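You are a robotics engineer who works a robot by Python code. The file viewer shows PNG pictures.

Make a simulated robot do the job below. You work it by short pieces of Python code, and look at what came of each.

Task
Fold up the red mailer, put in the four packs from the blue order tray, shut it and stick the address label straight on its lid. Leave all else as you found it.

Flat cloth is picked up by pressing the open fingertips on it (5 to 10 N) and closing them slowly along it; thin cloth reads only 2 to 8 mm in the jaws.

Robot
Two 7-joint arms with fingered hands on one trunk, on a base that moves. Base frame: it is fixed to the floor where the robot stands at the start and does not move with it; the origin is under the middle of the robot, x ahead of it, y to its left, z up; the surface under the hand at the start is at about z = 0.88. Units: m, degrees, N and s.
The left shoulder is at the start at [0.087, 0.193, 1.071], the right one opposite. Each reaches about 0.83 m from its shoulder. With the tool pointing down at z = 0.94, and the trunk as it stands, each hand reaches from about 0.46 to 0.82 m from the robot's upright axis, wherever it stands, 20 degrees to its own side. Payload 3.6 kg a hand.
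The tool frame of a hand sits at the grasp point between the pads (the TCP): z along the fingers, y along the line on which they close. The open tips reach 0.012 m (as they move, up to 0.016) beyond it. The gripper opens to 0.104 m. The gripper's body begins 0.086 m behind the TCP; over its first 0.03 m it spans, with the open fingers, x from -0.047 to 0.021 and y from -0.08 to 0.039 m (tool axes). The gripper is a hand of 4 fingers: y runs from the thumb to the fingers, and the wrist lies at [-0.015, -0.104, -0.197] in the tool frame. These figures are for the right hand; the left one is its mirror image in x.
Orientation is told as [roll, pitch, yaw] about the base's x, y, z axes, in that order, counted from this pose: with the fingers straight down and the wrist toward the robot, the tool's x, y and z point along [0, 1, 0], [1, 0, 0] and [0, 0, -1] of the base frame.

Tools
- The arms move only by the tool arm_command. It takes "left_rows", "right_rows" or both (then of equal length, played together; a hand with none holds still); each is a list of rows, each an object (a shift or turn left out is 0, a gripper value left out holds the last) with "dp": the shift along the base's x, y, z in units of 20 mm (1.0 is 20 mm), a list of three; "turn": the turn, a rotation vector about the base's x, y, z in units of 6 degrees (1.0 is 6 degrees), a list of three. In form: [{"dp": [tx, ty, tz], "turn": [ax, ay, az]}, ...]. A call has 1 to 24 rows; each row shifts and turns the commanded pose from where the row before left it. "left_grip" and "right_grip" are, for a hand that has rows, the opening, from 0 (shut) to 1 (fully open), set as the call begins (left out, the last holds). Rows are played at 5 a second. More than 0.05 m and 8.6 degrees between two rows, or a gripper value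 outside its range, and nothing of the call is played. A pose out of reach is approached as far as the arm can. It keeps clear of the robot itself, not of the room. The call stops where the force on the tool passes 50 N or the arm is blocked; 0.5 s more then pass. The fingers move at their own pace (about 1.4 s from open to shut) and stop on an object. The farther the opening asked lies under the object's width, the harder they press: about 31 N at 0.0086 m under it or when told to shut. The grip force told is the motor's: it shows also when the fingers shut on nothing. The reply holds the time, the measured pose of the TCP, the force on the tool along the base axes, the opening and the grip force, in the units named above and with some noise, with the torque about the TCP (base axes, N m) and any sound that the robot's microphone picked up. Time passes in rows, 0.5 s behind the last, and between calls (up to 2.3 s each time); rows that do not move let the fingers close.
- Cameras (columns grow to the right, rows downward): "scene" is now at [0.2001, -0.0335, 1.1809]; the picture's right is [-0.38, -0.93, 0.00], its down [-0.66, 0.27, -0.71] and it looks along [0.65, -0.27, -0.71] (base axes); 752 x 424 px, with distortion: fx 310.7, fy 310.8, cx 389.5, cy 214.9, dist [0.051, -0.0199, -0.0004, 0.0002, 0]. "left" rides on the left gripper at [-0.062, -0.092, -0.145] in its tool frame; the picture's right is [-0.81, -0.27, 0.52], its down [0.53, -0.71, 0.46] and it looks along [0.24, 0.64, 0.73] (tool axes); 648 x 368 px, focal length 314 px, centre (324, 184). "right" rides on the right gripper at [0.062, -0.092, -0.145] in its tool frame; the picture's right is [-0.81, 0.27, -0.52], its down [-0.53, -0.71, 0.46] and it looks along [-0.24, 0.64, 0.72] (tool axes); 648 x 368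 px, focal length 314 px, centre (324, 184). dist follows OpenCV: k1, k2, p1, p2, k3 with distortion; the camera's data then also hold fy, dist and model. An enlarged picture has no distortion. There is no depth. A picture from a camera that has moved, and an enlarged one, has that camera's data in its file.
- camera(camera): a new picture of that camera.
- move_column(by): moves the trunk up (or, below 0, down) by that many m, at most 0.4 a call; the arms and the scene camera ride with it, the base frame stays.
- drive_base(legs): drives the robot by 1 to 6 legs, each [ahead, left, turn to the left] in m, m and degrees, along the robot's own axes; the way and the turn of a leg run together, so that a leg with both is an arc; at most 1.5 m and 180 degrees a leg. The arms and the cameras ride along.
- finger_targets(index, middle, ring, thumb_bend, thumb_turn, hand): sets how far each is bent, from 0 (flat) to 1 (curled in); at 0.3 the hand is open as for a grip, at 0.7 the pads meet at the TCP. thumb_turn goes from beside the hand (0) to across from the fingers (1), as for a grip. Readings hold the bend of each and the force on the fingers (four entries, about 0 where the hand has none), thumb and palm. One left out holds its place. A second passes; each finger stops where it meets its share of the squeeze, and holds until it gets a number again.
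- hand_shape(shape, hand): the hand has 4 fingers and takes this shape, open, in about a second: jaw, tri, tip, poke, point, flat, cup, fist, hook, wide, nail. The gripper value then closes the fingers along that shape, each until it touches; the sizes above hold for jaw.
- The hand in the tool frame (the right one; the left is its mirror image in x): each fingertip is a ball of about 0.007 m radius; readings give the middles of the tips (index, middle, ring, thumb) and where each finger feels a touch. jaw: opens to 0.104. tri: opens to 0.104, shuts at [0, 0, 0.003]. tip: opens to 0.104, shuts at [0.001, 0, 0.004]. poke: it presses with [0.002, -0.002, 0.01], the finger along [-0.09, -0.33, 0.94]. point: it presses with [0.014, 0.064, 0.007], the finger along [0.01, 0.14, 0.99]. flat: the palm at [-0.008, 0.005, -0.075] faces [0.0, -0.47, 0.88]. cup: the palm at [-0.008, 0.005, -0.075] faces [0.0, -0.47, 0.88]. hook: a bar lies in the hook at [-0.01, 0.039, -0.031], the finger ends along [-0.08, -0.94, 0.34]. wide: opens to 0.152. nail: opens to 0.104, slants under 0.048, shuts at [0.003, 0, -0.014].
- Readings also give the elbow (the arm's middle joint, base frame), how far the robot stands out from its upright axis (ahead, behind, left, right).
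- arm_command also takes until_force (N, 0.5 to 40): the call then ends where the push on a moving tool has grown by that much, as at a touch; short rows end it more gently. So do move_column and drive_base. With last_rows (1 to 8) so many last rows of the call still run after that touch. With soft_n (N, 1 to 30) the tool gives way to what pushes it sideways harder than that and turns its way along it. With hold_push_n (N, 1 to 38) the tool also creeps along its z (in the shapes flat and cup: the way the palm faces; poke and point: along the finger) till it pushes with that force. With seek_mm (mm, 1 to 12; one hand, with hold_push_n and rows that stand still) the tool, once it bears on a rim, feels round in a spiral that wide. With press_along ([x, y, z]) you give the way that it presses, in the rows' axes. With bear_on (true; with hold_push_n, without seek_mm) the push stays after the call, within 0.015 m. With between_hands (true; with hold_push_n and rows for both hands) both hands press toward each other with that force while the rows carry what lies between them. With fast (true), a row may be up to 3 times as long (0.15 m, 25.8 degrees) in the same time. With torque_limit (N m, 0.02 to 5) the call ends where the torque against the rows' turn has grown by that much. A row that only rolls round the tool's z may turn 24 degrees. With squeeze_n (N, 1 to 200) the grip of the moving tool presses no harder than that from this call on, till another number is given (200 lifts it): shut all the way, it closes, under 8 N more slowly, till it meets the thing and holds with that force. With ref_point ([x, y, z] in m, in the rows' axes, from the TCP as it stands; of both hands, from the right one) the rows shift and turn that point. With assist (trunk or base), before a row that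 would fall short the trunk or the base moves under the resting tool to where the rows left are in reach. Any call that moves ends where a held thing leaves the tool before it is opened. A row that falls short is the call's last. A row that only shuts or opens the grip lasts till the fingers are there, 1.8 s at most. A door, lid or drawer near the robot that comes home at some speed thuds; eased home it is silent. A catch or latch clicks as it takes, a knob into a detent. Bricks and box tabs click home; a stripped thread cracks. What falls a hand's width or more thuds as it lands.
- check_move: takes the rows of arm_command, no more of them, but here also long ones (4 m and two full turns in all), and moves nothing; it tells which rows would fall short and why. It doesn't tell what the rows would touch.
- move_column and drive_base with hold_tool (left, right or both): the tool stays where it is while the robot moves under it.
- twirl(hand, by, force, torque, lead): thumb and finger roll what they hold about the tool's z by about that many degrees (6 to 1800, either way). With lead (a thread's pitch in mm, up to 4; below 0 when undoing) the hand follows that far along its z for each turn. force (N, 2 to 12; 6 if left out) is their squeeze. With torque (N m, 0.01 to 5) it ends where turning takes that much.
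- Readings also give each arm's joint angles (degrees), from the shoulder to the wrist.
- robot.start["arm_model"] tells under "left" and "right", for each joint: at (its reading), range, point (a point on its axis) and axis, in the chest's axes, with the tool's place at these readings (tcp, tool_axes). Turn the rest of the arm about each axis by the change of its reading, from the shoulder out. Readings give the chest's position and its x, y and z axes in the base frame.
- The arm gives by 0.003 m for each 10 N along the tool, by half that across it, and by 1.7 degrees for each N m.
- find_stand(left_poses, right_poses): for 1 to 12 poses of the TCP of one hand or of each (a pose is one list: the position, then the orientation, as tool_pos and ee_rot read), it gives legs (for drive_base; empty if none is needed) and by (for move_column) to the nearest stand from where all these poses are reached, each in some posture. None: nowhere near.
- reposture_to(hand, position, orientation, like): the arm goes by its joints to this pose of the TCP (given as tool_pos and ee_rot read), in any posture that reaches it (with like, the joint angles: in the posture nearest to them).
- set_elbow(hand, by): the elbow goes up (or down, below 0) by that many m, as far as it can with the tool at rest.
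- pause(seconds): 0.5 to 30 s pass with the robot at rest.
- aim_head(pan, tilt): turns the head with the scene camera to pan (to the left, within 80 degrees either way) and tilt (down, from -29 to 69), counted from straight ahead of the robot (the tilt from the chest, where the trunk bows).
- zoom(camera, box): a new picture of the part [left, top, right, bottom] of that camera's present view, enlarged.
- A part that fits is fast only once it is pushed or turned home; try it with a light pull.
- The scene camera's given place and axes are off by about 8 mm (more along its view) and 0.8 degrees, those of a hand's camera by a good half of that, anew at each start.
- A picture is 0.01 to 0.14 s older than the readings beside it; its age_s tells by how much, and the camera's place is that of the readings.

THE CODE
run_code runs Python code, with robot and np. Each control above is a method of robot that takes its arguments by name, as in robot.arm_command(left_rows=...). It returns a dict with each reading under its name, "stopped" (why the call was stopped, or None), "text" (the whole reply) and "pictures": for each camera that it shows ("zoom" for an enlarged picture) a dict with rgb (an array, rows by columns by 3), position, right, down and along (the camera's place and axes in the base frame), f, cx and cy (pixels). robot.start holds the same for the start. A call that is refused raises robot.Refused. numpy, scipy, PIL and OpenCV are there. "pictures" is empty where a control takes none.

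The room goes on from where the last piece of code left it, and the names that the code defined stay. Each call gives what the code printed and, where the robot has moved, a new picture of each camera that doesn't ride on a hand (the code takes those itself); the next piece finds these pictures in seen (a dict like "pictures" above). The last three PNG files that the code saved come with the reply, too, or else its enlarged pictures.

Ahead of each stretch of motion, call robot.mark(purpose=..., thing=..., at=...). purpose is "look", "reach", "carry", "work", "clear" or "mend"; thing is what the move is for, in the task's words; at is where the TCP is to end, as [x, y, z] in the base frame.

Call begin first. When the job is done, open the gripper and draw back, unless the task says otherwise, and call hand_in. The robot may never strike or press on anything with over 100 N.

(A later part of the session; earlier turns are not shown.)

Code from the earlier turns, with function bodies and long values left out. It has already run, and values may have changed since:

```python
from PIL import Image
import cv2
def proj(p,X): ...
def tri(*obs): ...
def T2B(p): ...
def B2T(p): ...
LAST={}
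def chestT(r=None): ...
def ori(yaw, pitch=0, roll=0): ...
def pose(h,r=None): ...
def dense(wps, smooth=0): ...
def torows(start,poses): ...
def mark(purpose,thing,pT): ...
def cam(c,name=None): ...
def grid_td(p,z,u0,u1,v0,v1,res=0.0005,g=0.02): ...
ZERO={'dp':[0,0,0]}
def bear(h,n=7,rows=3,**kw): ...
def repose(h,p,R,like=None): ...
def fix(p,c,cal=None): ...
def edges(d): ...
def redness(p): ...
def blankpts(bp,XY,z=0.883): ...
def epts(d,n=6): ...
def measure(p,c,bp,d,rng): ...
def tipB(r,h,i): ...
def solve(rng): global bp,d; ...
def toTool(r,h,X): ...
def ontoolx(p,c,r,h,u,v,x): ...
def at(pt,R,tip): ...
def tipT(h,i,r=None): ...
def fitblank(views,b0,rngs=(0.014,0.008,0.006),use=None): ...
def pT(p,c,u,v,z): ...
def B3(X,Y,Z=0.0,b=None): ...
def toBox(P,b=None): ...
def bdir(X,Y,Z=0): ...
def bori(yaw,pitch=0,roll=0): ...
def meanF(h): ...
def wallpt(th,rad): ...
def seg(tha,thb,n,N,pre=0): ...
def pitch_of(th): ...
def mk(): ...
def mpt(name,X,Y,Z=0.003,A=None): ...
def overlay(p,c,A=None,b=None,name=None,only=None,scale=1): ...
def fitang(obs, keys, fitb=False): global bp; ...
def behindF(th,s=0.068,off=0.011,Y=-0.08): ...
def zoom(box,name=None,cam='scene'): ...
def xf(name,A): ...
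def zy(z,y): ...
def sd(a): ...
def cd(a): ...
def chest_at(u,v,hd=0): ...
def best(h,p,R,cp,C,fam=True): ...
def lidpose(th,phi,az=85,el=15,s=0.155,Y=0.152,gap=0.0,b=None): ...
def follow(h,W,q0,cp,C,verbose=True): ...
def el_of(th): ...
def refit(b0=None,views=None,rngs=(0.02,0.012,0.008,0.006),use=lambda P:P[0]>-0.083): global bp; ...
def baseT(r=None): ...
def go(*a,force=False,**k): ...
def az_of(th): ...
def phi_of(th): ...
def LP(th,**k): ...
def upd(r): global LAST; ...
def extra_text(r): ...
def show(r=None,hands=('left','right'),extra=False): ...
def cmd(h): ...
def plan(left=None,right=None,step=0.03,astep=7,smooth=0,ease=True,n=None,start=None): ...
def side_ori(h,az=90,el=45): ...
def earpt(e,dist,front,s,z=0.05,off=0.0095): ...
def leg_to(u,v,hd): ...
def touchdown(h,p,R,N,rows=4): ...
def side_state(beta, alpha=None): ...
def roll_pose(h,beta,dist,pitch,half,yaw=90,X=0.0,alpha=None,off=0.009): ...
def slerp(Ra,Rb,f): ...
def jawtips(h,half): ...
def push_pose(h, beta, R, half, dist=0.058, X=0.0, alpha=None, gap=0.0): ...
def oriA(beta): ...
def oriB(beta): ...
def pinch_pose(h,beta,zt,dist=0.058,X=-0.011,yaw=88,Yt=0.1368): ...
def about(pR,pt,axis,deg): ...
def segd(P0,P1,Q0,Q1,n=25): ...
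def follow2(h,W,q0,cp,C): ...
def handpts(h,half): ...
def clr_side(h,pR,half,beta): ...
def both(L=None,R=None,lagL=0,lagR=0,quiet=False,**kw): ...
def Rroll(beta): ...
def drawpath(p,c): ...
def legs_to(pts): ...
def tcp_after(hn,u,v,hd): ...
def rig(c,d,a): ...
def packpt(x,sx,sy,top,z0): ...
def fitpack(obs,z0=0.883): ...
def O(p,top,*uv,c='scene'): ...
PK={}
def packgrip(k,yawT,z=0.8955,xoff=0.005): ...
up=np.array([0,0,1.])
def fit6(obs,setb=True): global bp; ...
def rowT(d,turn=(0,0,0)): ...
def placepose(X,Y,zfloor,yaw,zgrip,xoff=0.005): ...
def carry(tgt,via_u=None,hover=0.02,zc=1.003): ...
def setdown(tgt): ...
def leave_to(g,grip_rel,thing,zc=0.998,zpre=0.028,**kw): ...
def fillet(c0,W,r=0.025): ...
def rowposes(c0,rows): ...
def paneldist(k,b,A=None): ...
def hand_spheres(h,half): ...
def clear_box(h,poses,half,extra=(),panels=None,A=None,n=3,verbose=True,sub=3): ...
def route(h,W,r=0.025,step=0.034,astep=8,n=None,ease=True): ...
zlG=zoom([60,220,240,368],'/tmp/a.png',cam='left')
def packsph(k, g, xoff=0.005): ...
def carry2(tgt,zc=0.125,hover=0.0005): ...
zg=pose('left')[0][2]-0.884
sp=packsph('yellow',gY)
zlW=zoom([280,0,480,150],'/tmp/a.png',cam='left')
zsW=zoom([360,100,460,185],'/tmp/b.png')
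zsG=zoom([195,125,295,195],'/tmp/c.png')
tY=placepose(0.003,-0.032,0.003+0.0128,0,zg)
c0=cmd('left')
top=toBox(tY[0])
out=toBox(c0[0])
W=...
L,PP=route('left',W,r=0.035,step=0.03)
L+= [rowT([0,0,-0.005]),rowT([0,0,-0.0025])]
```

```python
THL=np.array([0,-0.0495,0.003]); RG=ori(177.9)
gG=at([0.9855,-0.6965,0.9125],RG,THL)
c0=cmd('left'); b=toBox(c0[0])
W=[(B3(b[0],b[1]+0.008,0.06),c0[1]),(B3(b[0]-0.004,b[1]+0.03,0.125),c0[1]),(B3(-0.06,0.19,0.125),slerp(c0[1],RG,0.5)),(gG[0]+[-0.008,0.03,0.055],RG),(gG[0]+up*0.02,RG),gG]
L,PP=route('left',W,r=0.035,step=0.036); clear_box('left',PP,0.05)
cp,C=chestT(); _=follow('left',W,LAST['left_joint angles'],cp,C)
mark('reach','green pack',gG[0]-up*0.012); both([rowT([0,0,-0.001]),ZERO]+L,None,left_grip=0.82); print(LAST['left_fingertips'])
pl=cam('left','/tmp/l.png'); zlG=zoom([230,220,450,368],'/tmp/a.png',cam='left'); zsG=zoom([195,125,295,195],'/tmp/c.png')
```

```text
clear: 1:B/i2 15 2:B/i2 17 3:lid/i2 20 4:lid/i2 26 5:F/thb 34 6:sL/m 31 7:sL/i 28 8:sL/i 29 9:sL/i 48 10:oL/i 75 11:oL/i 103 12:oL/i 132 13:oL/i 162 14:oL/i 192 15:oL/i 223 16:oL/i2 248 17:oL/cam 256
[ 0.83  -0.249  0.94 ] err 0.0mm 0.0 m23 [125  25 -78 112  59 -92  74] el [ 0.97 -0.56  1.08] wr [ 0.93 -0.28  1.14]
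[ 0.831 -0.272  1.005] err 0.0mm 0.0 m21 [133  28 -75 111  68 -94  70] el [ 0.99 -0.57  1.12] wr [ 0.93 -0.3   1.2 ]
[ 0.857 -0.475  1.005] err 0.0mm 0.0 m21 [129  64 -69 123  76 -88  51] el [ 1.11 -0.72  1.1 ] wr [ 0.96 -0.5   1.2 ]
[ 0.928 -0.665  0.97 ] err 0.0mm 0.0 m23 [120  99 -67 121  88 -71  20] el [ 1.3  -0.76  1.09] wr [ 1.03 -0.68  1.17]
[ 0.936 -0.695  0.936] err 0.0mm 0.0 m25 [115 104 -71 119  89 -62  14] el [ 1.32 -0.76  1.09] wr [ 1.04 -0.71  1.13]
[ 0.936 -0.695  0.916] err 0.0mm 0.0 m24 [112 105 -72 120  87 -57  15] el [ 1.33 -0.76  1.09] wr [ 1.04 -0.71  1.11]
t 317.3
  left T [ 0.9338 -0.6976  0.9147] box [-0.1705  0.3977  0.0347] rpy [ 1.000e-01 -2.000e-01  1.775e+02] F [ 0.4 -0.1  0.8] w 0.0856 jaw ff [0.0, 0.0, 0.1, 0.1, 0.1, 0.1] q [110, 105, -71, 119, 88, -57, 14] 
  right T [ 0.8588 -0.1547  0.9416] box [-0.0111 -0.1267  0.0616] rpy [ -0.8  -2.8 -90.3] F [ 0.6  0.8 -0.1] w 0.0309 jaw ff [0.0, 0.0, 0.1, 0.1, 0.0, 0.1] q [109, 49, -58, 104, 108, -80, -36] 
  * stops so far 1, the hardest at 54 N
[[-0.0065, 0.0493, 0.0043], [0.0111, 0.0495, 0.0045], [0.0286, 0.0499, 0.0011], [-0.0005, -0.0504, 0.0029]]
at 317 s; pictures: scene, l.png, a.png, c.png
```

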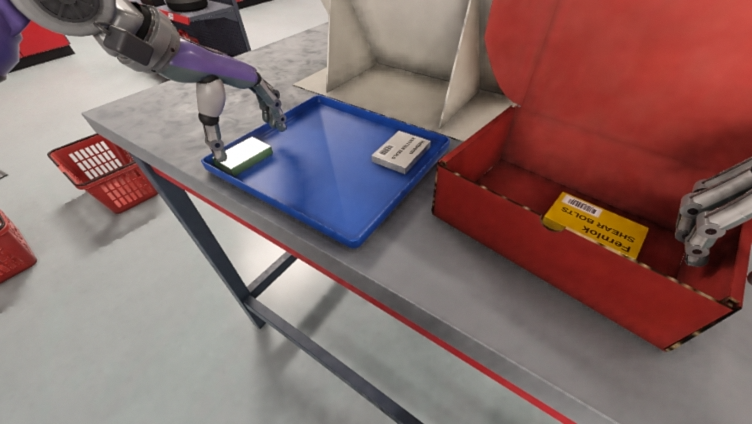

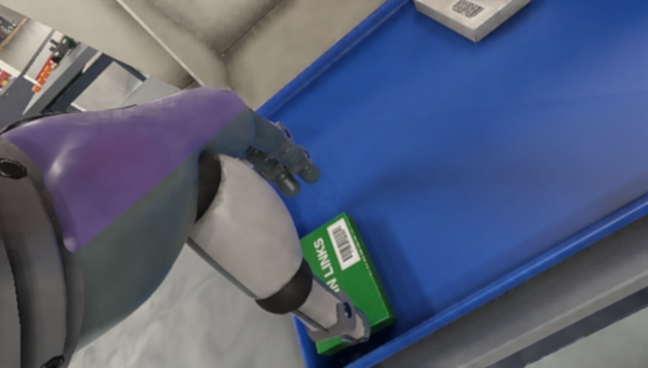

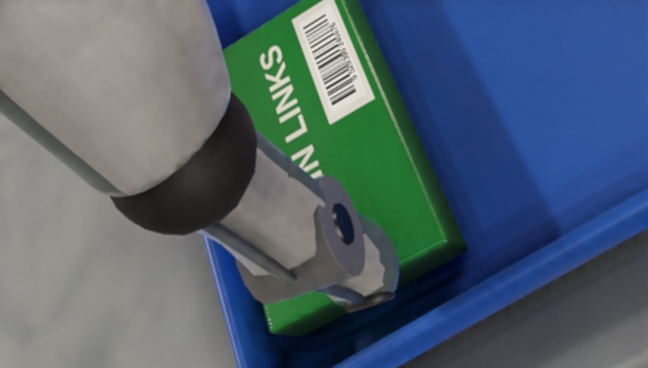

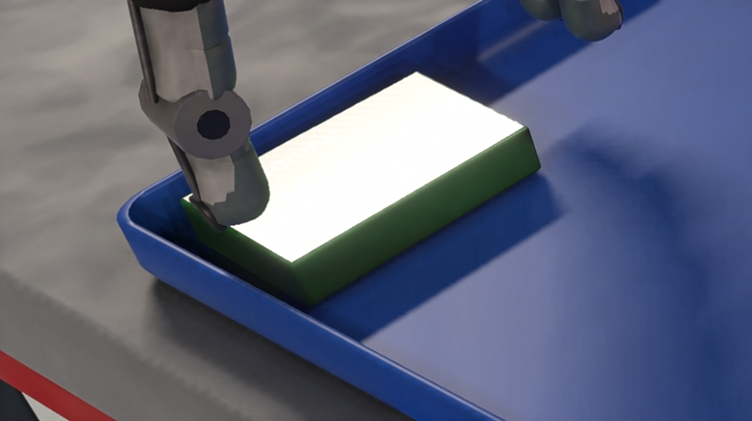

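```python
p,R=pose('left'); th=p+R@np.array(LAST['left_fingertips'][3]); print('thumb',th.round(4))
print('L top',[pT(zlG,'left',*uv,0.8965).round(4)[:2].tolist() for uv in ((270,333),(448,240))],'bot',pT(zlG,'left',466,248,0.884).round(4))
print('S top',[pT(zsG,'scene',*uv,0.8965).round(4)[:2].tolist() for uv in ((182,200),(292,264))])
for z in (0.896,0.898,0.9): print(z,'rim inner L',[pT(zlG,'left',*uv,z).round(4)[:2].tolist() for uv in ((370,355),(600,228))],'outer',pT(zlG,'left',560,268,z).round(4)[:2],'S',[pT(zsG,'scene',*uv,z).round(4)[:2].tolist() for uv in ((200,259),(440,387))])
for nm,z_,c in (('a',zlG,'left'),('c',zsG,'scene')):
    im=z_['rgb'].copy(); q=fix(z_,c); uv=proj(q,T2B(th))[0]; d=np.linalg.norm(T2B(th)-q['position']); cv2.circle(im,(int(uv[0]),int(uv[1])),int(0.007/d*z_['f']),(255,255,0),1); Image.fromarray(im).save('/tmp/%s.png'%nm)
```

```text
thumb [ 0.9842 -0.6993  0.9116]
L top [[0.9833, -0.7307], [0.9848, -0.6861]] bot [ 0.9843 -0.6868  0.884 ]
S top [[0.9802, -0.7276], [0.9815, -0.6842]]
0.896 rim inner L [[0.9961, -0.7109], [0.996, -0.659]] outer [ 0.9986 -0.6691] S [[0.9919, -0.7045], [0.9911, -0.6215]]
0.898 rim inner L [[0.9965, -0.71], [0.9964, -0.6588]] outer [ 0.999  -0.6688] S [[0.993, -0.7016], [0.9923, -0.6192]]
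0.9 rim inner L [[0.997, -0.7092], [0.9969, -0.6586]] outer [ 0.9994 -0.6684] S [[0.9942, -0.6986], [0.9934, -0.6169]]
at 317 s; pictures: a.png, c.png
```

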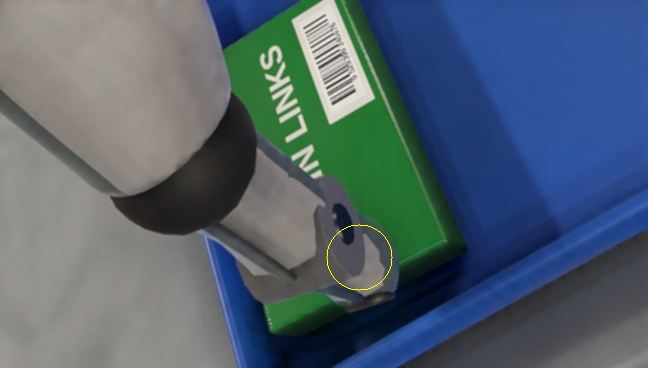

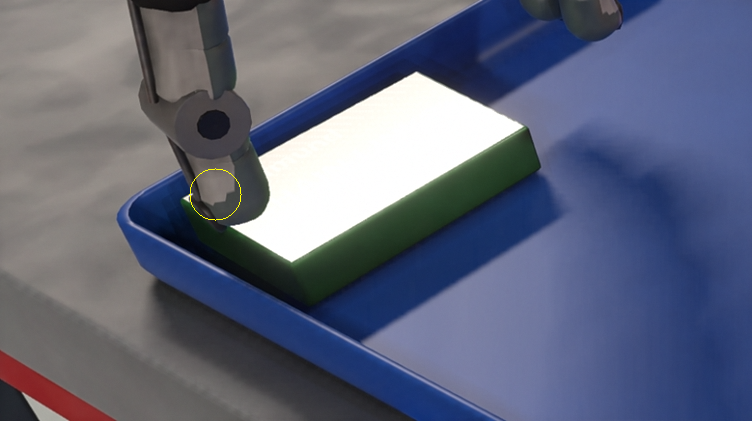

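```python
mark('reach','green pack',pose('left')[0]+[-0.006,0.004,-0.019])
r=both([rowT([0.0043,0.002,-0.004])]+[rowT([0,0,-0.002])]*7,None,until_force=2.0)
p,R=pose('left'); print('thumb',(p+R@np.array(LAST['left_fingertips'][3])).round(4),LAST.get('left_touch'))
zlG=zoom([230,220,450,368],'/tmp/a.png',cam='left'); zsG=zoom([195,125,295,195],'/tmp/c.png')
```

```text
STOP: stopped in row 4 (left hand): the force on the tool changed by as much as was asked; the commanded pose now lies on the row's line, as far along as the tool got
t 318.7
  left T [ 0.9397 -0.6935  0.9085] box [-0.1757  0.3927  0.0285] rpy [0.000e+00 1.000e-01 1.775e+02] F [ 0.5 -0.2  1.1] w 0.0857 jaw ff [0.0, 0.0, 0.0, 0.1, 0.9, 0.1] q [110, 106, -72, 121, 87, -56, 14] 
     touch(box) [None, None, None, [-0.233, 0.382, 0.019]]
  right T [ 0.8588 -0.1548  0.9414] box [-0.0111 -0.1266  0.0614] rpy [ -0.8  -2.8 -90.3] F [ 0.7 -0.3 -0.3] w 0.0309 jaw ff [0.0, 0.1, 0.1, 0.0, 0.0, 0.1] q [109, 49, -58, 104, 108, -80, -36] 
  * stops so far 1, the hardest at 54 N
thumb [ 0.9901 -0.6952  0.9057] [None, None, None, [-0.0045, -0.058, 0.0099]]
at 319 s; pictures: scene, a.png, c.png
```

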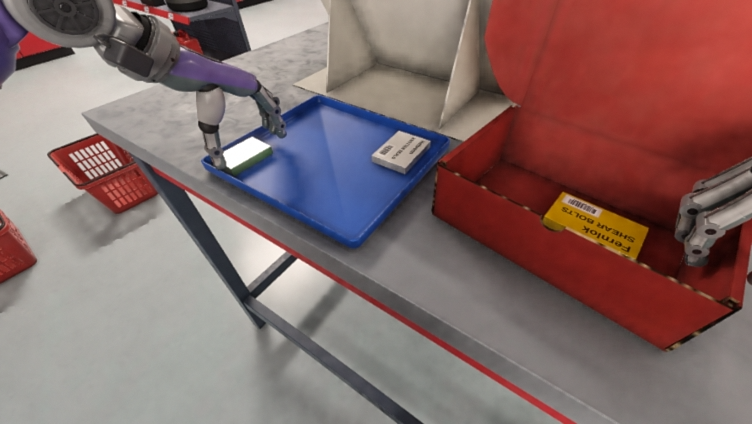

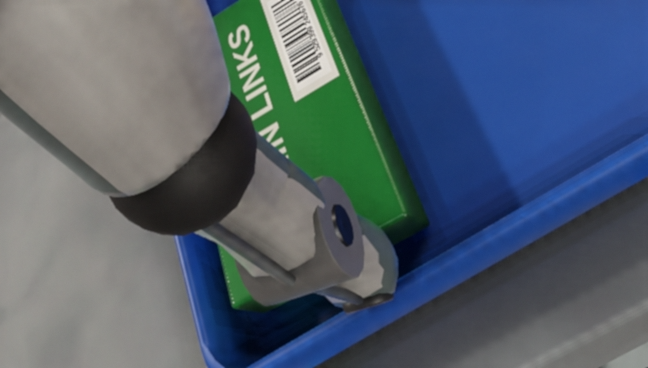

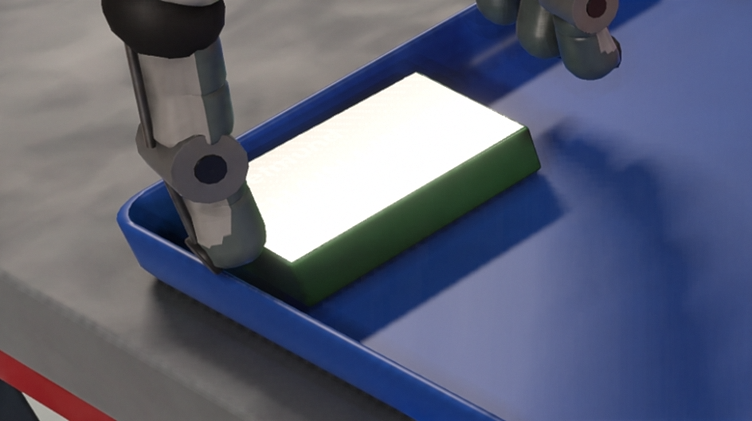

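```python
L=[rowT([-0.0035,0,0.0003]),rowT([-0.001,0,-0.003]),rowT([-0.004,0.0003,-0.0012]),rowT([-0.004,0.0005,-0.0006]),rowT([-0.004,0.0005,0]),rowT([0.0045,0,-0.001]),rowT([0.0005,0,-0.004]),rowT([0,0,-0.0025])]
r=both(L,None,until_force=7)
p,R=pose('left'); print('thumb',(p+R@np.array(LAST['left_fingertips'][3])).round(4),LAST.get('left_touch'))
zlG=zoom([200,150,480,368],'/tmp/a.png',cam='left'); zsG=zoom([195,115,315,195],'/tmp/c.png')
```

```text
STOP: stopped in row 8 (left hand): the force on the tool changed by as much as was asked; the commanded pose now lies on the row's line, as far along as the tool got
t 320.8
  left T [ 0.9271 -0.6918  0.9054] box [-0.163   0.393   0.0254] rpy [  0.    0.  177.5] F [-0.6  0.2 -0.2] w 0.0857 jaw ff [0.1, 0.1, 0.0, 0.0, 0.2, 0.1] q [109, 104, -71, 120, 86, -56, 16] 
  right T [ 0.8589 -0.1547  0.9415] box [-0.0112 -0.1266  0.0615] rpy [ -0.8  -2.8 -90.3] F [-0.4 -0.8  0.6] w 0.0309 jaw ff [0.1, 0.0, 0.0, 0.0, 0.0, 0.0] q [109, 49, -58, 104, 108, -80, -36] 
  * stops so far 1, the hardest at 54 N
thumb [ 0.9758 -0.6945  0.9028] None
at 321 s; pictures: scene, a.png, c.png
```

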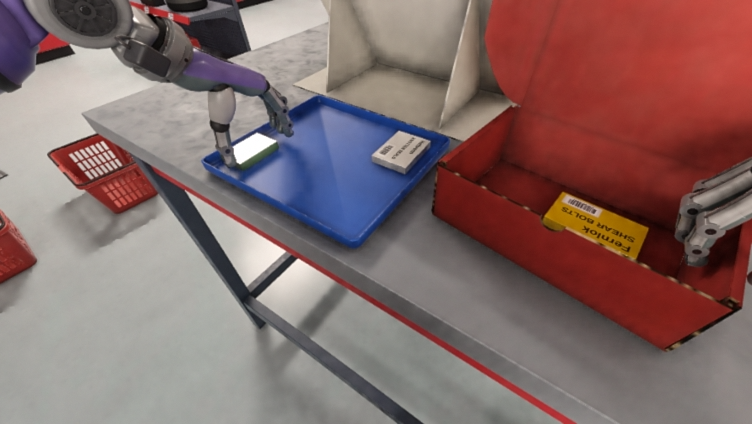

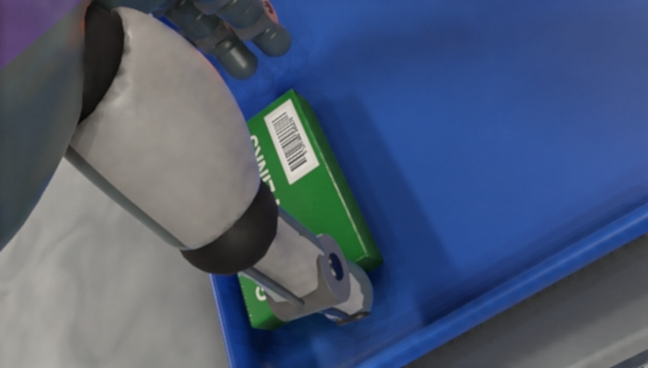

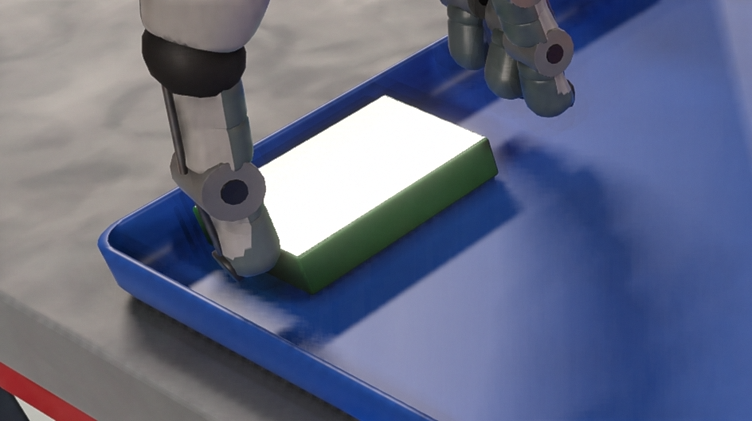

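```python
T_=[pT(zlG,'left',*uv,0.8965).round(4)[:2] for uv in ((251,326),(368,255),(292,90))]; print('L top',T_)
print('rim',[pT(zlG,'left',*uv,0.898).round(4)[:2].tolist() for uv in ((370,358),(600,225))])
edge=T_[0][0]*0.25+T_[1][0]*0.75-0.001; du=edge+0.0085-0.9758; print(edge,du)
assert 0.002<du<0.009
r=both([rowT([du,0,0.0]),rowT([0,0,-0.005]),rowT([0,0,-0.0042])],None)
assert max(LAST['left_finger forces'])<5
both([rowT([0,0,0.0003]),rowT([-0.004,0,0]),rowT([-0.003,0,0])],None,left_grip=0.4)
pl=cam('left','/tmp/l.png')
```

```text
L top [array([ 0.9699, -0.7299]), array([ 0.9696, -0.685 ]), array([ 0.9008, -0.6865])]
rim [[0.9942, -0.6957], [0.9928, -0.6269]]
0.9686750000000001 0.001375000000000015
Traceback (most recent call last):
  File "code143", line 5, in <module>
    assert 0.002<du<0.009
           ^^^^^^^^^^^^^^
AssertionError
at 321 s; pictures: none, as the robot has not moved
```

```python
r=both([rowT([0.0035,0,0.0]),rowT([0,0,-0.005]),rowT([0,0,-0.0042])],None)
assert max(LAST['left_finger forces'])<5
both([rowT([0.003,0,0.0003]),rowT([0.002,0,0]),ZERO],None,left_grip=0.4)
pl=cam('left','/tmp/l.png')
```

```text
t 321.7
  left T [ 0.9335 -0.6915  0.8962] box [-0.1692  0.3917  0.0162] rpy [  0.2  -0.2 177.5] F [-0.1  0.2  0.8] w 0.0867 jaw ff [0.0, 1.1, 0.1, 0.0, 0.1, 0.0] q [108, 105, -72, 120, 85, -53, 16] 
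     touch(box) [None, [-0.119, 0.405, 0.004], None, None]
  right T [ 0.8588 -0.1548  0.9415] box [-0.0111 -0.1266  0.0615] rpy [ -0.8  -2.8 -90.3] F [ 0.1  0.  -0.5] w 0.0309 jaw ff [0.0, 0.0, 0.1, 0.1, 0.0, 0.0] q [109, 49, -58, 104, 108, -80, -36] 
  * stops so far 1, the hardest at 54 N
t 322.8
  left T [ 0.9393 -0.6912  0.8947] box [-0.1749  0.3906  0.0147] rpy [ 2.000e-01 -1.000e-01  1.775e+02] F [-0.2  0.   0.2] w 0.0644 jaw ff [6.9, 2.8, 2.0, 0.1, 11.7, 0.0] q [108, 106, -72, 121, 85, -53, 15] 
     touch(box) [[-0.14, 0.39, 0.011], [-0.142, 0.406, 0.009], [-0.146, 0.423, 0.015], [-0.211, 0.386, 0.012]]
  right T [ 0.8588 -0.1549  0.9414] box [-0.0111 -0.1264  0.0614] rpy [ -0.8  -2.8 -90.3] F [ 0.4  0.1 -0.2] w 0.0309 jaw ff [0.1, 0.1, 0.0, 0.0, 0.0, 0.0] q [109, 49, -58, 104, 108, -80, -36] 
  * stops so far 1, the hardest at 54 N
at 323 s; pictures: scene, l.png
```

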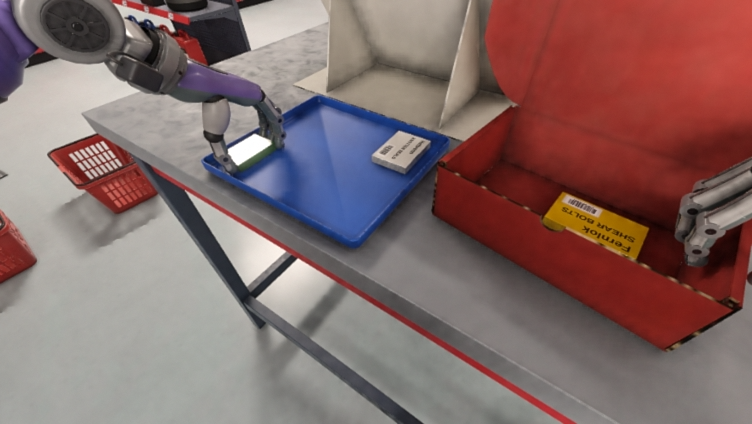

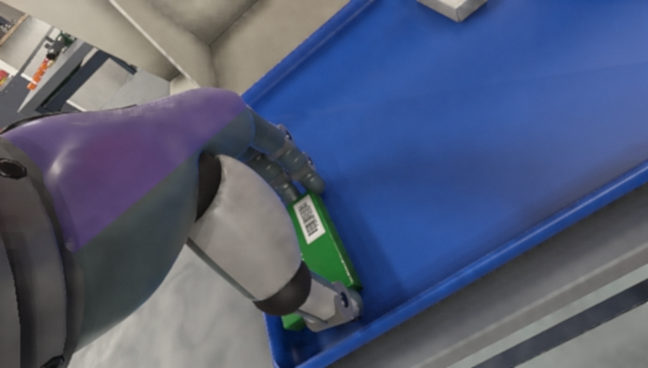

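```python
PK['green'][:2]=[0.9385,-0.7075]; sp=packsph('green',None); zg=pose('left')[0][2]-0.884
tG=placepose(0.004,0.054,0.003,0,zg,xoff=0.016); c0=cmd('left'); top=toBox(tG[0]); out=toBox(c0[0])
W=[(c0[0]+[-0.003,0.003,0.04],c0[1]),(B3(-0.05,0.22,0.125),slerp(c0[1],tG[1],0.6)),(B3(top[0],top[1],0.125),tG[1]),(tG[0]+up*0.008,tG[1])]
L,PP=route('left',W,r=0.035,step=0.034); clear_box('left',PP,0.041,extra=sp); clear_box('left',PP[-4:],0.047)
L+= [rowT([0,0,-0.005]),rowT([0,0,-0.0028])]
mark('carry','green pack',tG[0]); both(L,None)
pl=cam('left','/tmp/l.png')
```

```text
clear: 1:oL/cam 250 2:oL/i3 241 3:oL/i2 215 4:oL/i2 189 5:oL/i 163 6:dL/i3 137 7:dL/i3 107 8:dL/i3 80 9:dL/i3 62 10:sL/i 38 11:sL/i 28 12:sL/m 28 13:sL/pk 29 14:lid/i3 22 15:lid/r3 20 16:B/r3 19 17:B/r3 19
 clear: 1:lid/r3 17 2:B/r3 16 3:B/r3 15
t 326.9
  left T [ 0.8182 -0.3148  0.895 ] box [0.0039 0.0378 0.015 ] rpy [ -0.6  -0.2 171. ] F [ 0.2 -1.2  0.3] w 0.063 jaw ff [6.8, 5.3, 1.6, 0.0, 13.5, 0.1] q [114, 36, -74, 117, 53, -88, 66] 
     touch(box) [[0.037, 0.034, 0.011], [0.038, 0.049, 0.01], [0.035, 0.064, 0.015], [-0.033, 0.037, 0.012]]
  right T [ 0.8588 -0.1548  0.9413] box [-0.0111 -0.1266  0.0613] rpy [ -0.8  -2.8 -90.3] F [-0.5  0.5 -0.3] w 0.0309 jaw ff [0.0, 0.0, 0.1, 0.0, 0.1, 0.0] q [109, 49, -58, 104, 108, -79, -36] 
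  * stops so far 1, the hardest at 54 N
at 327 s; pictures: scene, l.png
```

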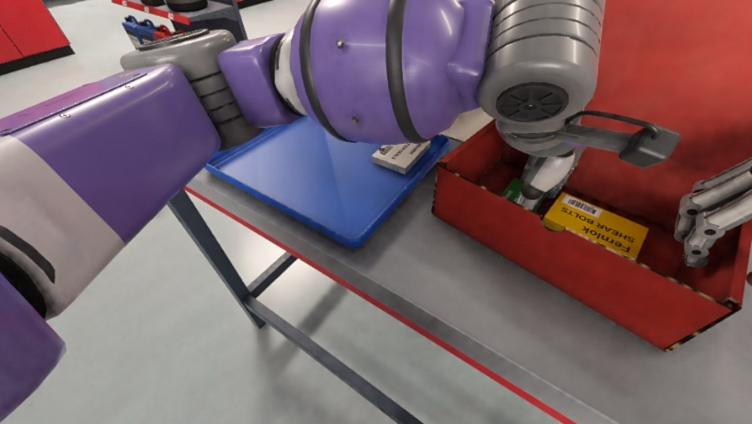

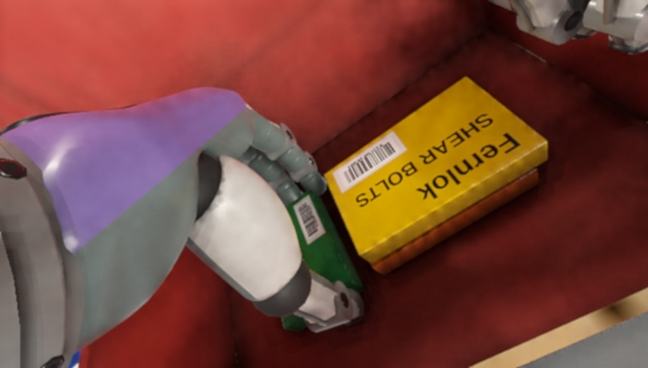

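```python
RW=ori(91.8); gW=(np.array([0.8062,-0.5163-0.0035,0.8962])-RW[:,0]*0.005,RW)
c0=cmd('left'); b=toBox(c0[0])
W=[(B3(b[0],b[1],0.125),c0[1]),(B3(-0.012,0.17,0.125),slerp(c0[1],RW,0.55)),(gW[0]+[0.002,-0.002,0.075],slerp(c0[1],RW,0.95)),(gW[0]+up*0.018,RW)]
L,PP=route('left',W,r=0.035,step=0.034); clear_box('left',PP,0.046)
cp,C=chestT(); _=follow('left',W+[gW],LAST['left_joint angles'],cp,C)
mark('reach','white pack',gW[0]); both([ZERO]+L,None,left_grip=0.70); print(LAST['left_fingertips'])
pl=cam('left','/tmp/l.png'); zlW=zoom([220,120,460,368],'/tmp/a.png',cam='left')
```

```text
clear: 1:B/i3 16 2:lid/i3 17 3:lid/r3 18 4:lid/r3 19 5:lid/r3 19 6:lid/r3 19 7:dL/r3 20 8:dL/r3 22 9:dL/r3 24 10:sL/i 25 11:sL/i 29 12:dL/r3 38 13:dL/r3 46 14:oL/i3 53 15:oL/i3 52
[ 0.818 -0.315  1.005] err 0.0mm 0.0 m21 [128  34 -70 112  68 -94  63] el [ 1.   -0.61  1.1 ] wr [ 0.92 -0.35  1.2 ]
[ 0.813 -0.448  1.005] err 0.0mm 0.0 m35 [120  55 -60  99  98 -80  -9] el [ 1.07 -0.69  1.07] wr [ 0.86 -0.54  1.2 ]
[ 0.813 -0.522  0.971] err 0.0mm 0.0 m20 [117  54 -59  79 113 -95 -56] el [ 1.07 -0.69  1.06] wr [ 0.81 -0.63  1.17]
[ 0.811 -0.52   0.914] err 0.0mm 0.0 m24 [111  54 -61  79 112 -91 -63] el [ 1.07 -0.69  1.04] wr [ 0.8  -0.62  1.11]
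[ 0.811 -0.52   0.896] err 0.0mm 0.0 m26 [109  55 -61  79 112 -89 -65] el [ 1.07 -0.69  1.03] wr [ 0.8  -0.62  1.09]
t 331.2
  left T [ 0.8084 -0.5169  0.9139] box [-0.0183  0.2389  0.0339] rpy [ 0.4  0.2 92. ] F [-0.2 -0.1  0.4] w 0.0737 jaw ff [0.0, 0.0, 0.0, 0.0, 0.0, 0.0] q [108, 52, -54, 79, 109, -93, -62] 
  right T [ 0.8588 -0.1548  0.9415] box [-0.011  -0.1265  0.0615] rpy [ -0.8  -2.8 -90.3] F [-0.1  0.5  0.3] w 0.0309 jaw ff [0.0, 0.1, 0.0, 0.0, 0.1, 0.1] q [110, 49, -58, 104, 108, -80, -35] 
  * stops so far 1, the hardest at 54 N
[[-0.0056, 0.044, 0.0037], [0.0109, 0.0444, 0.0029], [0.0285, 0.0442, 0.0008], [-0.0004, -0.0447, 0.0039]]
at 331 s; pictures: scene, l.png, a.png
```

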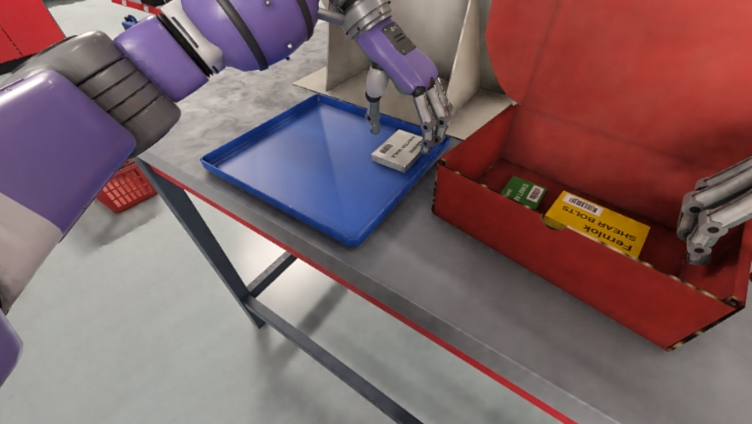

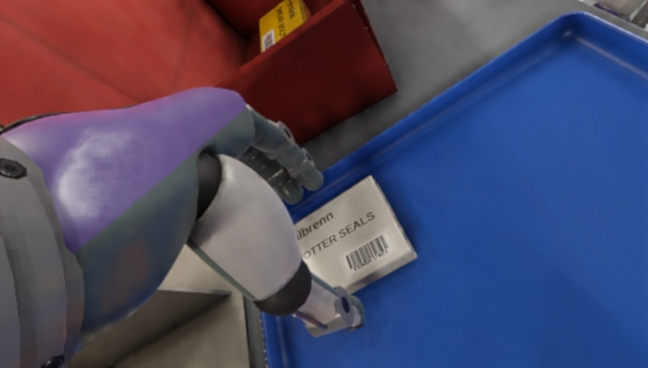

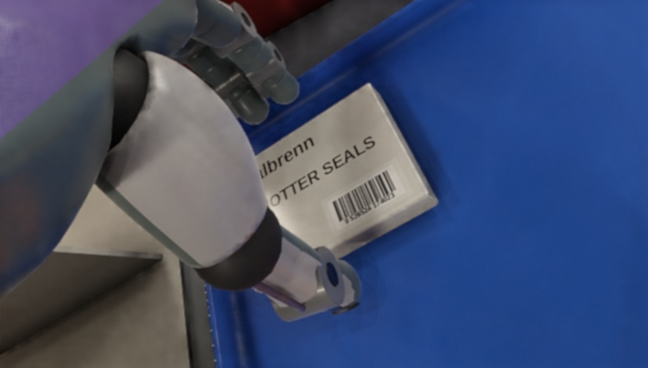

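```python
T_=np.array([pT(zlW,'left',*uv,0.895).round(4)[:2] for uv in ((258,155),(369,83),(435,194),(340,246))]); print(T_)
print('rim',[pT(zlW,'left',*uv,0.898).round(4)[:2].tolist() for uv in ((310,74),(400,11))])
p,R=pose('left'); tips=np.array([p+R@np.array(t) for t in LAST['left_fingertips']]); print(tips.round(4))
edge=np.interp(tips[1,0],T_[:2,0],T_[:2,1]); dv=edge+0.0105-tips[1,1]; print('dv',dv)
```

```text
[[ 0.7831 -0.4885]
 [ 0.8452 -0.4866]
 [ 0.8489 -0.5448]
 [ 0.808  -0.5458]]
rim [[0.8223, -0.4658], [0.8725, -0.4633]]
[[ 0.8125 -0.4727  0.91  ]
 [ 0.796  -0.4729  0.9109]
 [ 0.7784 -0.4737  0.9131]
 [ 0.8104 -0.5615  0.9102]]
dv -0.0047273662344047285
at 331 s; pictures: none, as the robot has not moved
```

```python
r=both([rowT([0,-0.0025,-0.006]),rowT([0,0,-0.006]),rowT([0,0,-0.0055])],None,until_force=5)
if pose('left')[0][2]<0.899:
    both([rowT([0,0.002,0.0002]),rowT([0,0.0015,0]),ZERO],None,left_grip=0.3)
pl=cam('left','/tmp/l.png')
```

```text
t 332.2
  left T [ 0.8101 -0.5219  0.8959] box [-0.0208  0.2436  0.0159] rpy [ 0.4  0.1 92.1] F [0.2 0.2 1.5] w 0.0736 jaw ff [0.0, 1.9, 0.0, 0.1, 0.0, 0.1] q [105, 53, -54, 79, 108, -92, -64] 
     touch(box) [None, [-0.002, 0.197, 0.011], None, None]
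  right T [ 0.8588 -0.1549  0.9415] box [-0.0111 -0.1264  0.0615] rpy [ -0.8  -2.8 -90.3] F [-0.1  0.3  0.1] w 0.0309 jaw ff [0.0, 0.1, 0.1, 0.0, 0.0, 0.0] q [110, 49, -58, 104, 108, -80, -35] 
  * stops so far 1, the hardest at 54 N
t 333.3
  left T [ 0.8086 -0.5192  0.8956] box [-0.0188  0.2412  0.0156] rpy [ 0.4  0.1 92.1] F [ 0.4 -0.9  2.2] w 0.052 jaw ff [9.0, 2.5, 1.7, 0.0, 10.5, 0.0] q [105, 53, -54, 79, 108, -91, -63] 
     touch(box) [[-0.02, 0.21, 0.009], [-0.002, 0.217, 0.011], [0.015, 0.22, 0.015], [-0.026, 0.271, 0.013]]
  right T [ 0.8588 -0.155   0.9415] box [-0.0111 -0.1264  0.0615] rpy [ -0.8  -2.8 -90.3] F [ 0.   0.4 -0.8] w 0.0309 jaw ff [0.0, 0.0, 0.1, 0.0, 0.0, 0.0] q [110, 49, -58, 104, 108, -80, -35] 
  * stops so far 1, the hardest at 54 N
at 333 s; pictures: scene, l.png
```

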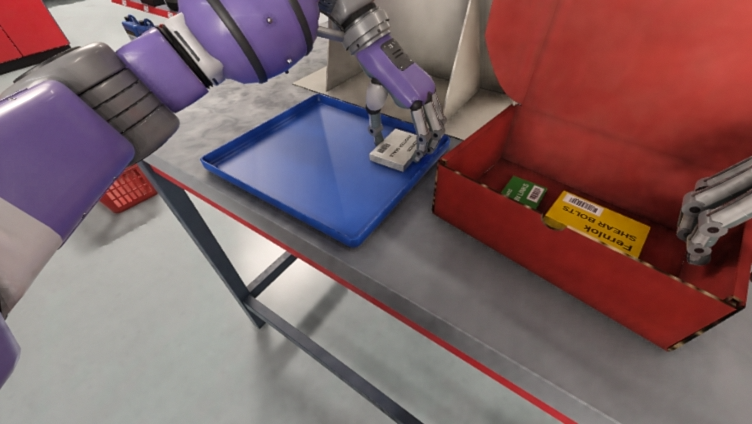

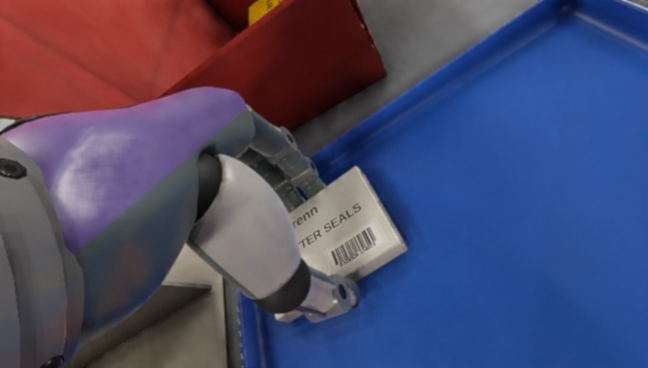

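```python
def hand_gap(pl_,hl,pr_,hr):
    A_=hand_spheres('left',hl); B_=hand_spheres('right',hr)
    a=np.array([pl_[0]+pl_[1]@np.array(t) for _,t,_ in A_]); b=np.array([pr_[0]+pr_[1]@np.array(t) for _,t,_ in B_])
    D=np.linalg.norm(a[:,None]-b[None],axis=2)-np.array([r for *_,r in A_])[:,None]-np.array([r for *_,r in B_])[None]
    i,j=np.unravel_index(D.argmin(),D.shape); return round(D[i,j],3),A_[i][0],B_[j][0]
PK['white'][:2]=[0.806,-0.519]; sp=packsph('white',None); zg=pose('left')[0][2]-0.884
tW=placepose(0.002,-0.008,0.003+0.0128+0.0125,-88,zg,xoff=0.003); c0=cmd('left'); top=toBox(tW[0])
W=[(c0[0]+[0.002,-0.002,0.06],c0[1]),(B3(-0.008,0.205,0.125),slerp(c0[1],tW[1],0.4)),(B3(top[0],top[1]+0.008,0.125),tW[1]),(tW[0]+up*0.008,tW[1])]
L,PP=route('left',W,r=0.035,step=0.032); clear_box('left',PP,0.036,extra=sp)
print([hand_gap(w,0.04,pose('right'),0.022) for w in PP[-6:]])
cp,C=chestT(); _=follow('left',W,LAST['left_joint angles'],cp,C)
L+= [rowT([0,0,-0.005]),rowT([0,0,-0.0025])]
print(robot.check_move(left_rows=L)['text'])
```

```text
clear: 1:oL/i3 57 2:oL/i3 57 3:dL/r3 51 4:dL/r3 46 5:sL/i 35 6:sL/i 28 7:sL/pk 28 8:sL/pk 28 9:sL/pk 28 10:sL/thb 38 11:lid/pk 39 12:tuck/wrist 38 13:tuck/wrist 37 14:tuck/wrist 36
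[(np.float64(0.094), 'm2', 'r3'), (np.float64(0.066), 'm2', 'r3'), (np.float64(0.037), 'm2', 'r3'), (np.float64(0.016), 'm2', 'r3'), (np.float64(0.01), 'm3', 'r3'), (np.float64(0.013), 'm3', 'r3')]
[ 0.811 -0.521  0.956] err 0.0mm 0.0 m19 [114  53 -55  78 111 -96 -59] el [ 1.06 -0.69  1.04] wr [ 0.8  -0.63  1.15]
[ 0.804 -0.482  1.005] err 0.0mm 0.0 m15 [ 122   46  -58   74  113 -100  -56] el [ 1.03 -0.66  1.07] wr [ 0.79 -0.59  1.2 ]
[ 0.829 -0.278  1.005] err 0.0mm 0.0 m27 [124  27 -63  83 110 -88 -38] el [ 0.98 -0.57  1.08] wr [ 0.8  -0.38  1.2 ]
[ 0.83  -0.27   0.928] err 0.0mm 0.0 m34 [115  28 -66  88 105 -81 -39] el [ 0.98 -0.58  1.03] wr [ 0.8  -0.37  1.13]
every row is in reach
left fingertips at the last pose, as now bent (base frame): [[0.69, -0.538, 0.917], [0.675, -0.53, 0.917], [0.66, -0.522, 0.921], [0.652, -0.595, 0.918]]
at 333 s; pictures: scene
```

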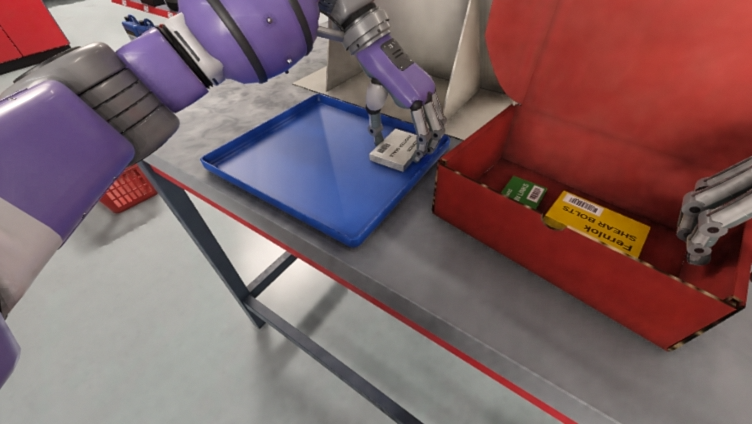

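```python
zb=zoom([480,150,680,280],'/tmp/z.png')
print([toBox(pT(seen['scene'],'scene',*uv,0.88+0.0295)).round(3) for uv in ((563,191),(650,228))])
cr=cmd('right'); wR=(B3(-0.002,-0.1285,0.063),bori(90,-12))
Rr=plan(right=[wR],n=6)['right_rows']
tW=placepose(0.002,-0.005,0.003+0.0128+0.0125,-88,zg,xoff=0.003); top=toBox(tW[0])
W=[(c0[0]+[0.002,-0.002,0.06],c0[1]),(B3(-0.008,0.205,0.125),slerp(c0[1],tW[1],0.4)),(B3(top[0],top[1]+0.012,0.125),tW[1]),(tW[0]+up*0.008,tW[1])]
L,PP=route('left',W,r=0.035,step=0.032); L+= [rowT([0,0,-0.005]),rowT([0,0,-0.0025])]
print([hand_gap(w,0.04,wR,0.022) for w in PP[-3:]]); clear_box('right',[cr,wR],0.022)
```

```text
[array([0.029, 0.017, 0.029]), array([ 0.031, -0.074,  0.029])]
[(np.float64(0.035), 'i2', 'i3'), (np.float64(0.028), 'i3', 'i3'), (np.float64(0.027), 'i3', 'i2')]
 clear: 1:iR/r 4
at 333 s; pictures: z.png
```

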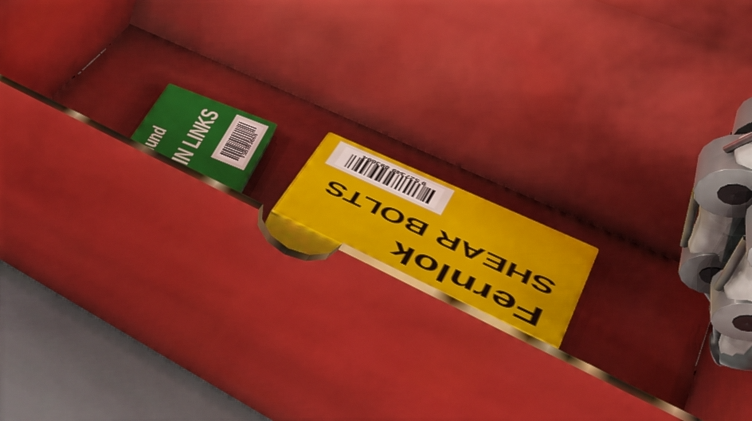

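```python
wR=(B3(0.0,-0.1235,0.061),bori(90,-4)); Rr=plan(right=[wR],n=6)['right_rows']
tW=placepose(0.002,-0.008,0.003+0.0128+0.0125,-88,zg,xoff=0.003); top=toBox(tW[0])
W=[(c0[0]+[0.002,-0.002,0.06],c0[1]),(B3(-0.008,0.205,0.125),slerp(c0[1],tW[1],0.4)),(B3(top[0],top[1]+0.012,0.125),tW[1]),(tW[0]+up*0.008,tW[1])]
L,PP=route('left',W,r=0.035,step=0.032); L+= [rowT([0,0,-0.005]),rowT([0,0,-0.0025])]
g_=[hand_gap(w,0.04,wR,0.022) for w in PP[-3:]]; print(g_); assert min(x[0] for x in g_)>0.012
mark('carry','white pack',tW[0]); both(L,Rr)
pl=cam('left','/tmp/l.png'); pr=cam('right','/tmp/r.png')
```

```text
[(np.float64(0.02), 'i2', 'i3'), (np.float64(0.012), 'i3', 'i3'), (np.float64(0.014), 'i3', 'i3')]
Traceback (most recent call last):
  File "code151", line 6, in <module>
    g_=[hand_gap(w,0.04,wR,0.022) for w in PP[-3:]]; print(g_); assert min(x[0] for x in g_)>0.012
                                                                       ^^^^^^^^^^^^^^^^^^^^^^^^^^^
AssertionError
at 333 s; pictures: none, as the robot has not moved
```

```python
wR=(B3(-0.002,-0.1265,0.062),bori(90,-10)); Rr=plan(right=[wR],n=6)['right_rows']
tW=placepose(0.002,-0.006,0.003+0.0128+0.0125,-88,zg,xoff=0.003); top=toBox(tW[0])
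W=[(c0[0]+[0.002,-0.002,0.06],c0[1]),(B3(-0.008,0.205,0.125),slerp(c0[1],tW[1],0.4)),(B3(top[0],top[1]+0.012,0.125),tW[1]),(tW[0]+up*0.008,tW[1])]
L,PP=route('left',W,r=0.035,step=0.032); L+= [rowT([0,0,-0.005]),rowT([0,0,-0.0025])]
g_=[hand_gap(w,0.04,wR,0.022) for w in PP[-3:]]; print(g_); assert min(x[0] for x in g_)>0.017
mark('carry','white pack',tW[0]); both(L,Rr)
pl=cam('left','/tmp/l.png'); pr=cam('right','/tmp/r.png')
```

```text
[(np.float64(0.031), 'i2', 'i3'), (np.float64(0.023), 'i3', 'i3'), (np.float64(0.024), 'i3', 'i2')]
t 336.5
  left T [ 0.8313 -0.271   0.923 ] box [-0.0022 -0.0075  0.043 ] rpy [-0.2 -0.1 82.9] F [-0.3 -0.3  2.7] w 0.0502 jaw ff [9.9, 6.6, 1.6, 0.0, 14.3, 0.0] q [112, 27, -62, 88, 102, -83, -40] 
     touch(box) [[-0.008, -0.036, 0.038], [0.008, -0.035, 0.037], [0.026, -0.032, 0.043], [-0.004, 0.022, 0.04]]
  right T [ 0.8498 -0.153   0.9429] box [-0.0019 -0.1269  0.0629] rpy [  0.   -9.9 -98.9] F [-0.8  0.1  0.3] w 0.0309 jaw ff [0.0, 0.0, 0.0, 0.0, 0.0, 0.1] q [105, 54, -55, 106, 108, -71, -32] 
  * stops so far 1, the hardest at 54 N
at 337 s; pictures: scene, l.png, r.png
```

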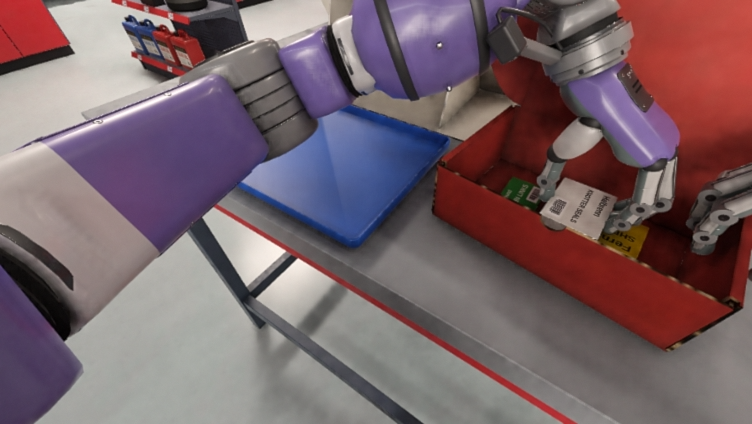

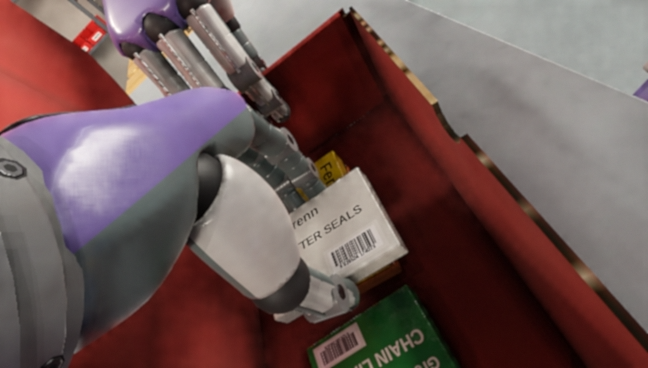

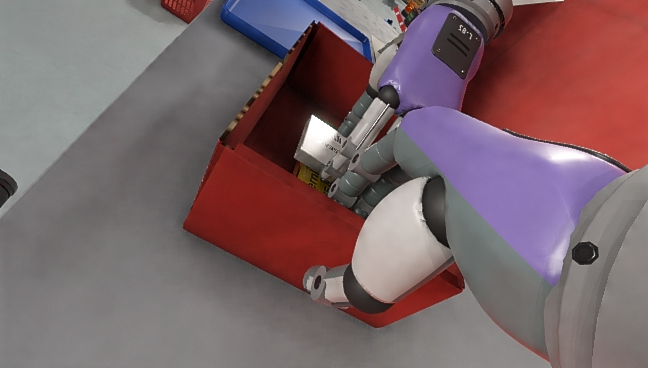

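```python
wL=(B3(-0.002,0.1225,0.061),bori(-90,0)); wR=(B3(-0.002,-0.1215,0.061),bori(90,0))
c0=cmd('left'); b=toBox(c0[0])
W=[(B3(b[0],b[1]+0.004,0.065),c0[1]),(B3(b[0],0.03,0.122),c0[1]),(B3(-0.002,0.1225,0.122),wL[1]),wL]
L,PP=route('left',W,r=0.025,step=0.03); clear_box('left',PP,0.041)
Rr=plan(right=[wR],n=5)['right_rows']
mark('reach','red mailer (side walls)',wL[0]); both([ZERO]+L,Rr,lagR=5,left_grip=0.64)
pl=cam('left','/tmp/l.png'); pr=cam('right','/tmp/r.png')
```

```text
clear: 1:tuck/wrist 37 2:tuck/wrist 37 3:tuck/wrist 38 4:sL/thb 38 5:sL/thb 26 6:sL/thb 26 7:sL/thb 29 8:oL/thb 29 9:iL/i 29
t 340.2
  left T [ 0.8111 -0.3992  0.9397] box [-0.0024  0.1224  0.0597] rpy [ 0.2  0.4 80.8] F [-0.1  0.5  0.2] w 0.0669 jaw ff [0.0, 0.0, 0.0, 0.0, 0.0, 0.0] q [113, 39, -57, 82, 108, -94, -56] 
  right T [ 0.8499 -0.158   0.9393] box [-0.0028 -0.122   0.0593] rpy [ -0.2   0.  -99. ] F [-0.1 -0.  -0.2] w 0.0309 jaw ff [0.1, 0.1, 0.1, 0.1, 0.0, 0.0] q [111, 48, -59, 105, 102, -78, -25] 
  * stops so far 1, the hardest at 54 N
at 340 s; pictures: scene, l.png, r.png
```

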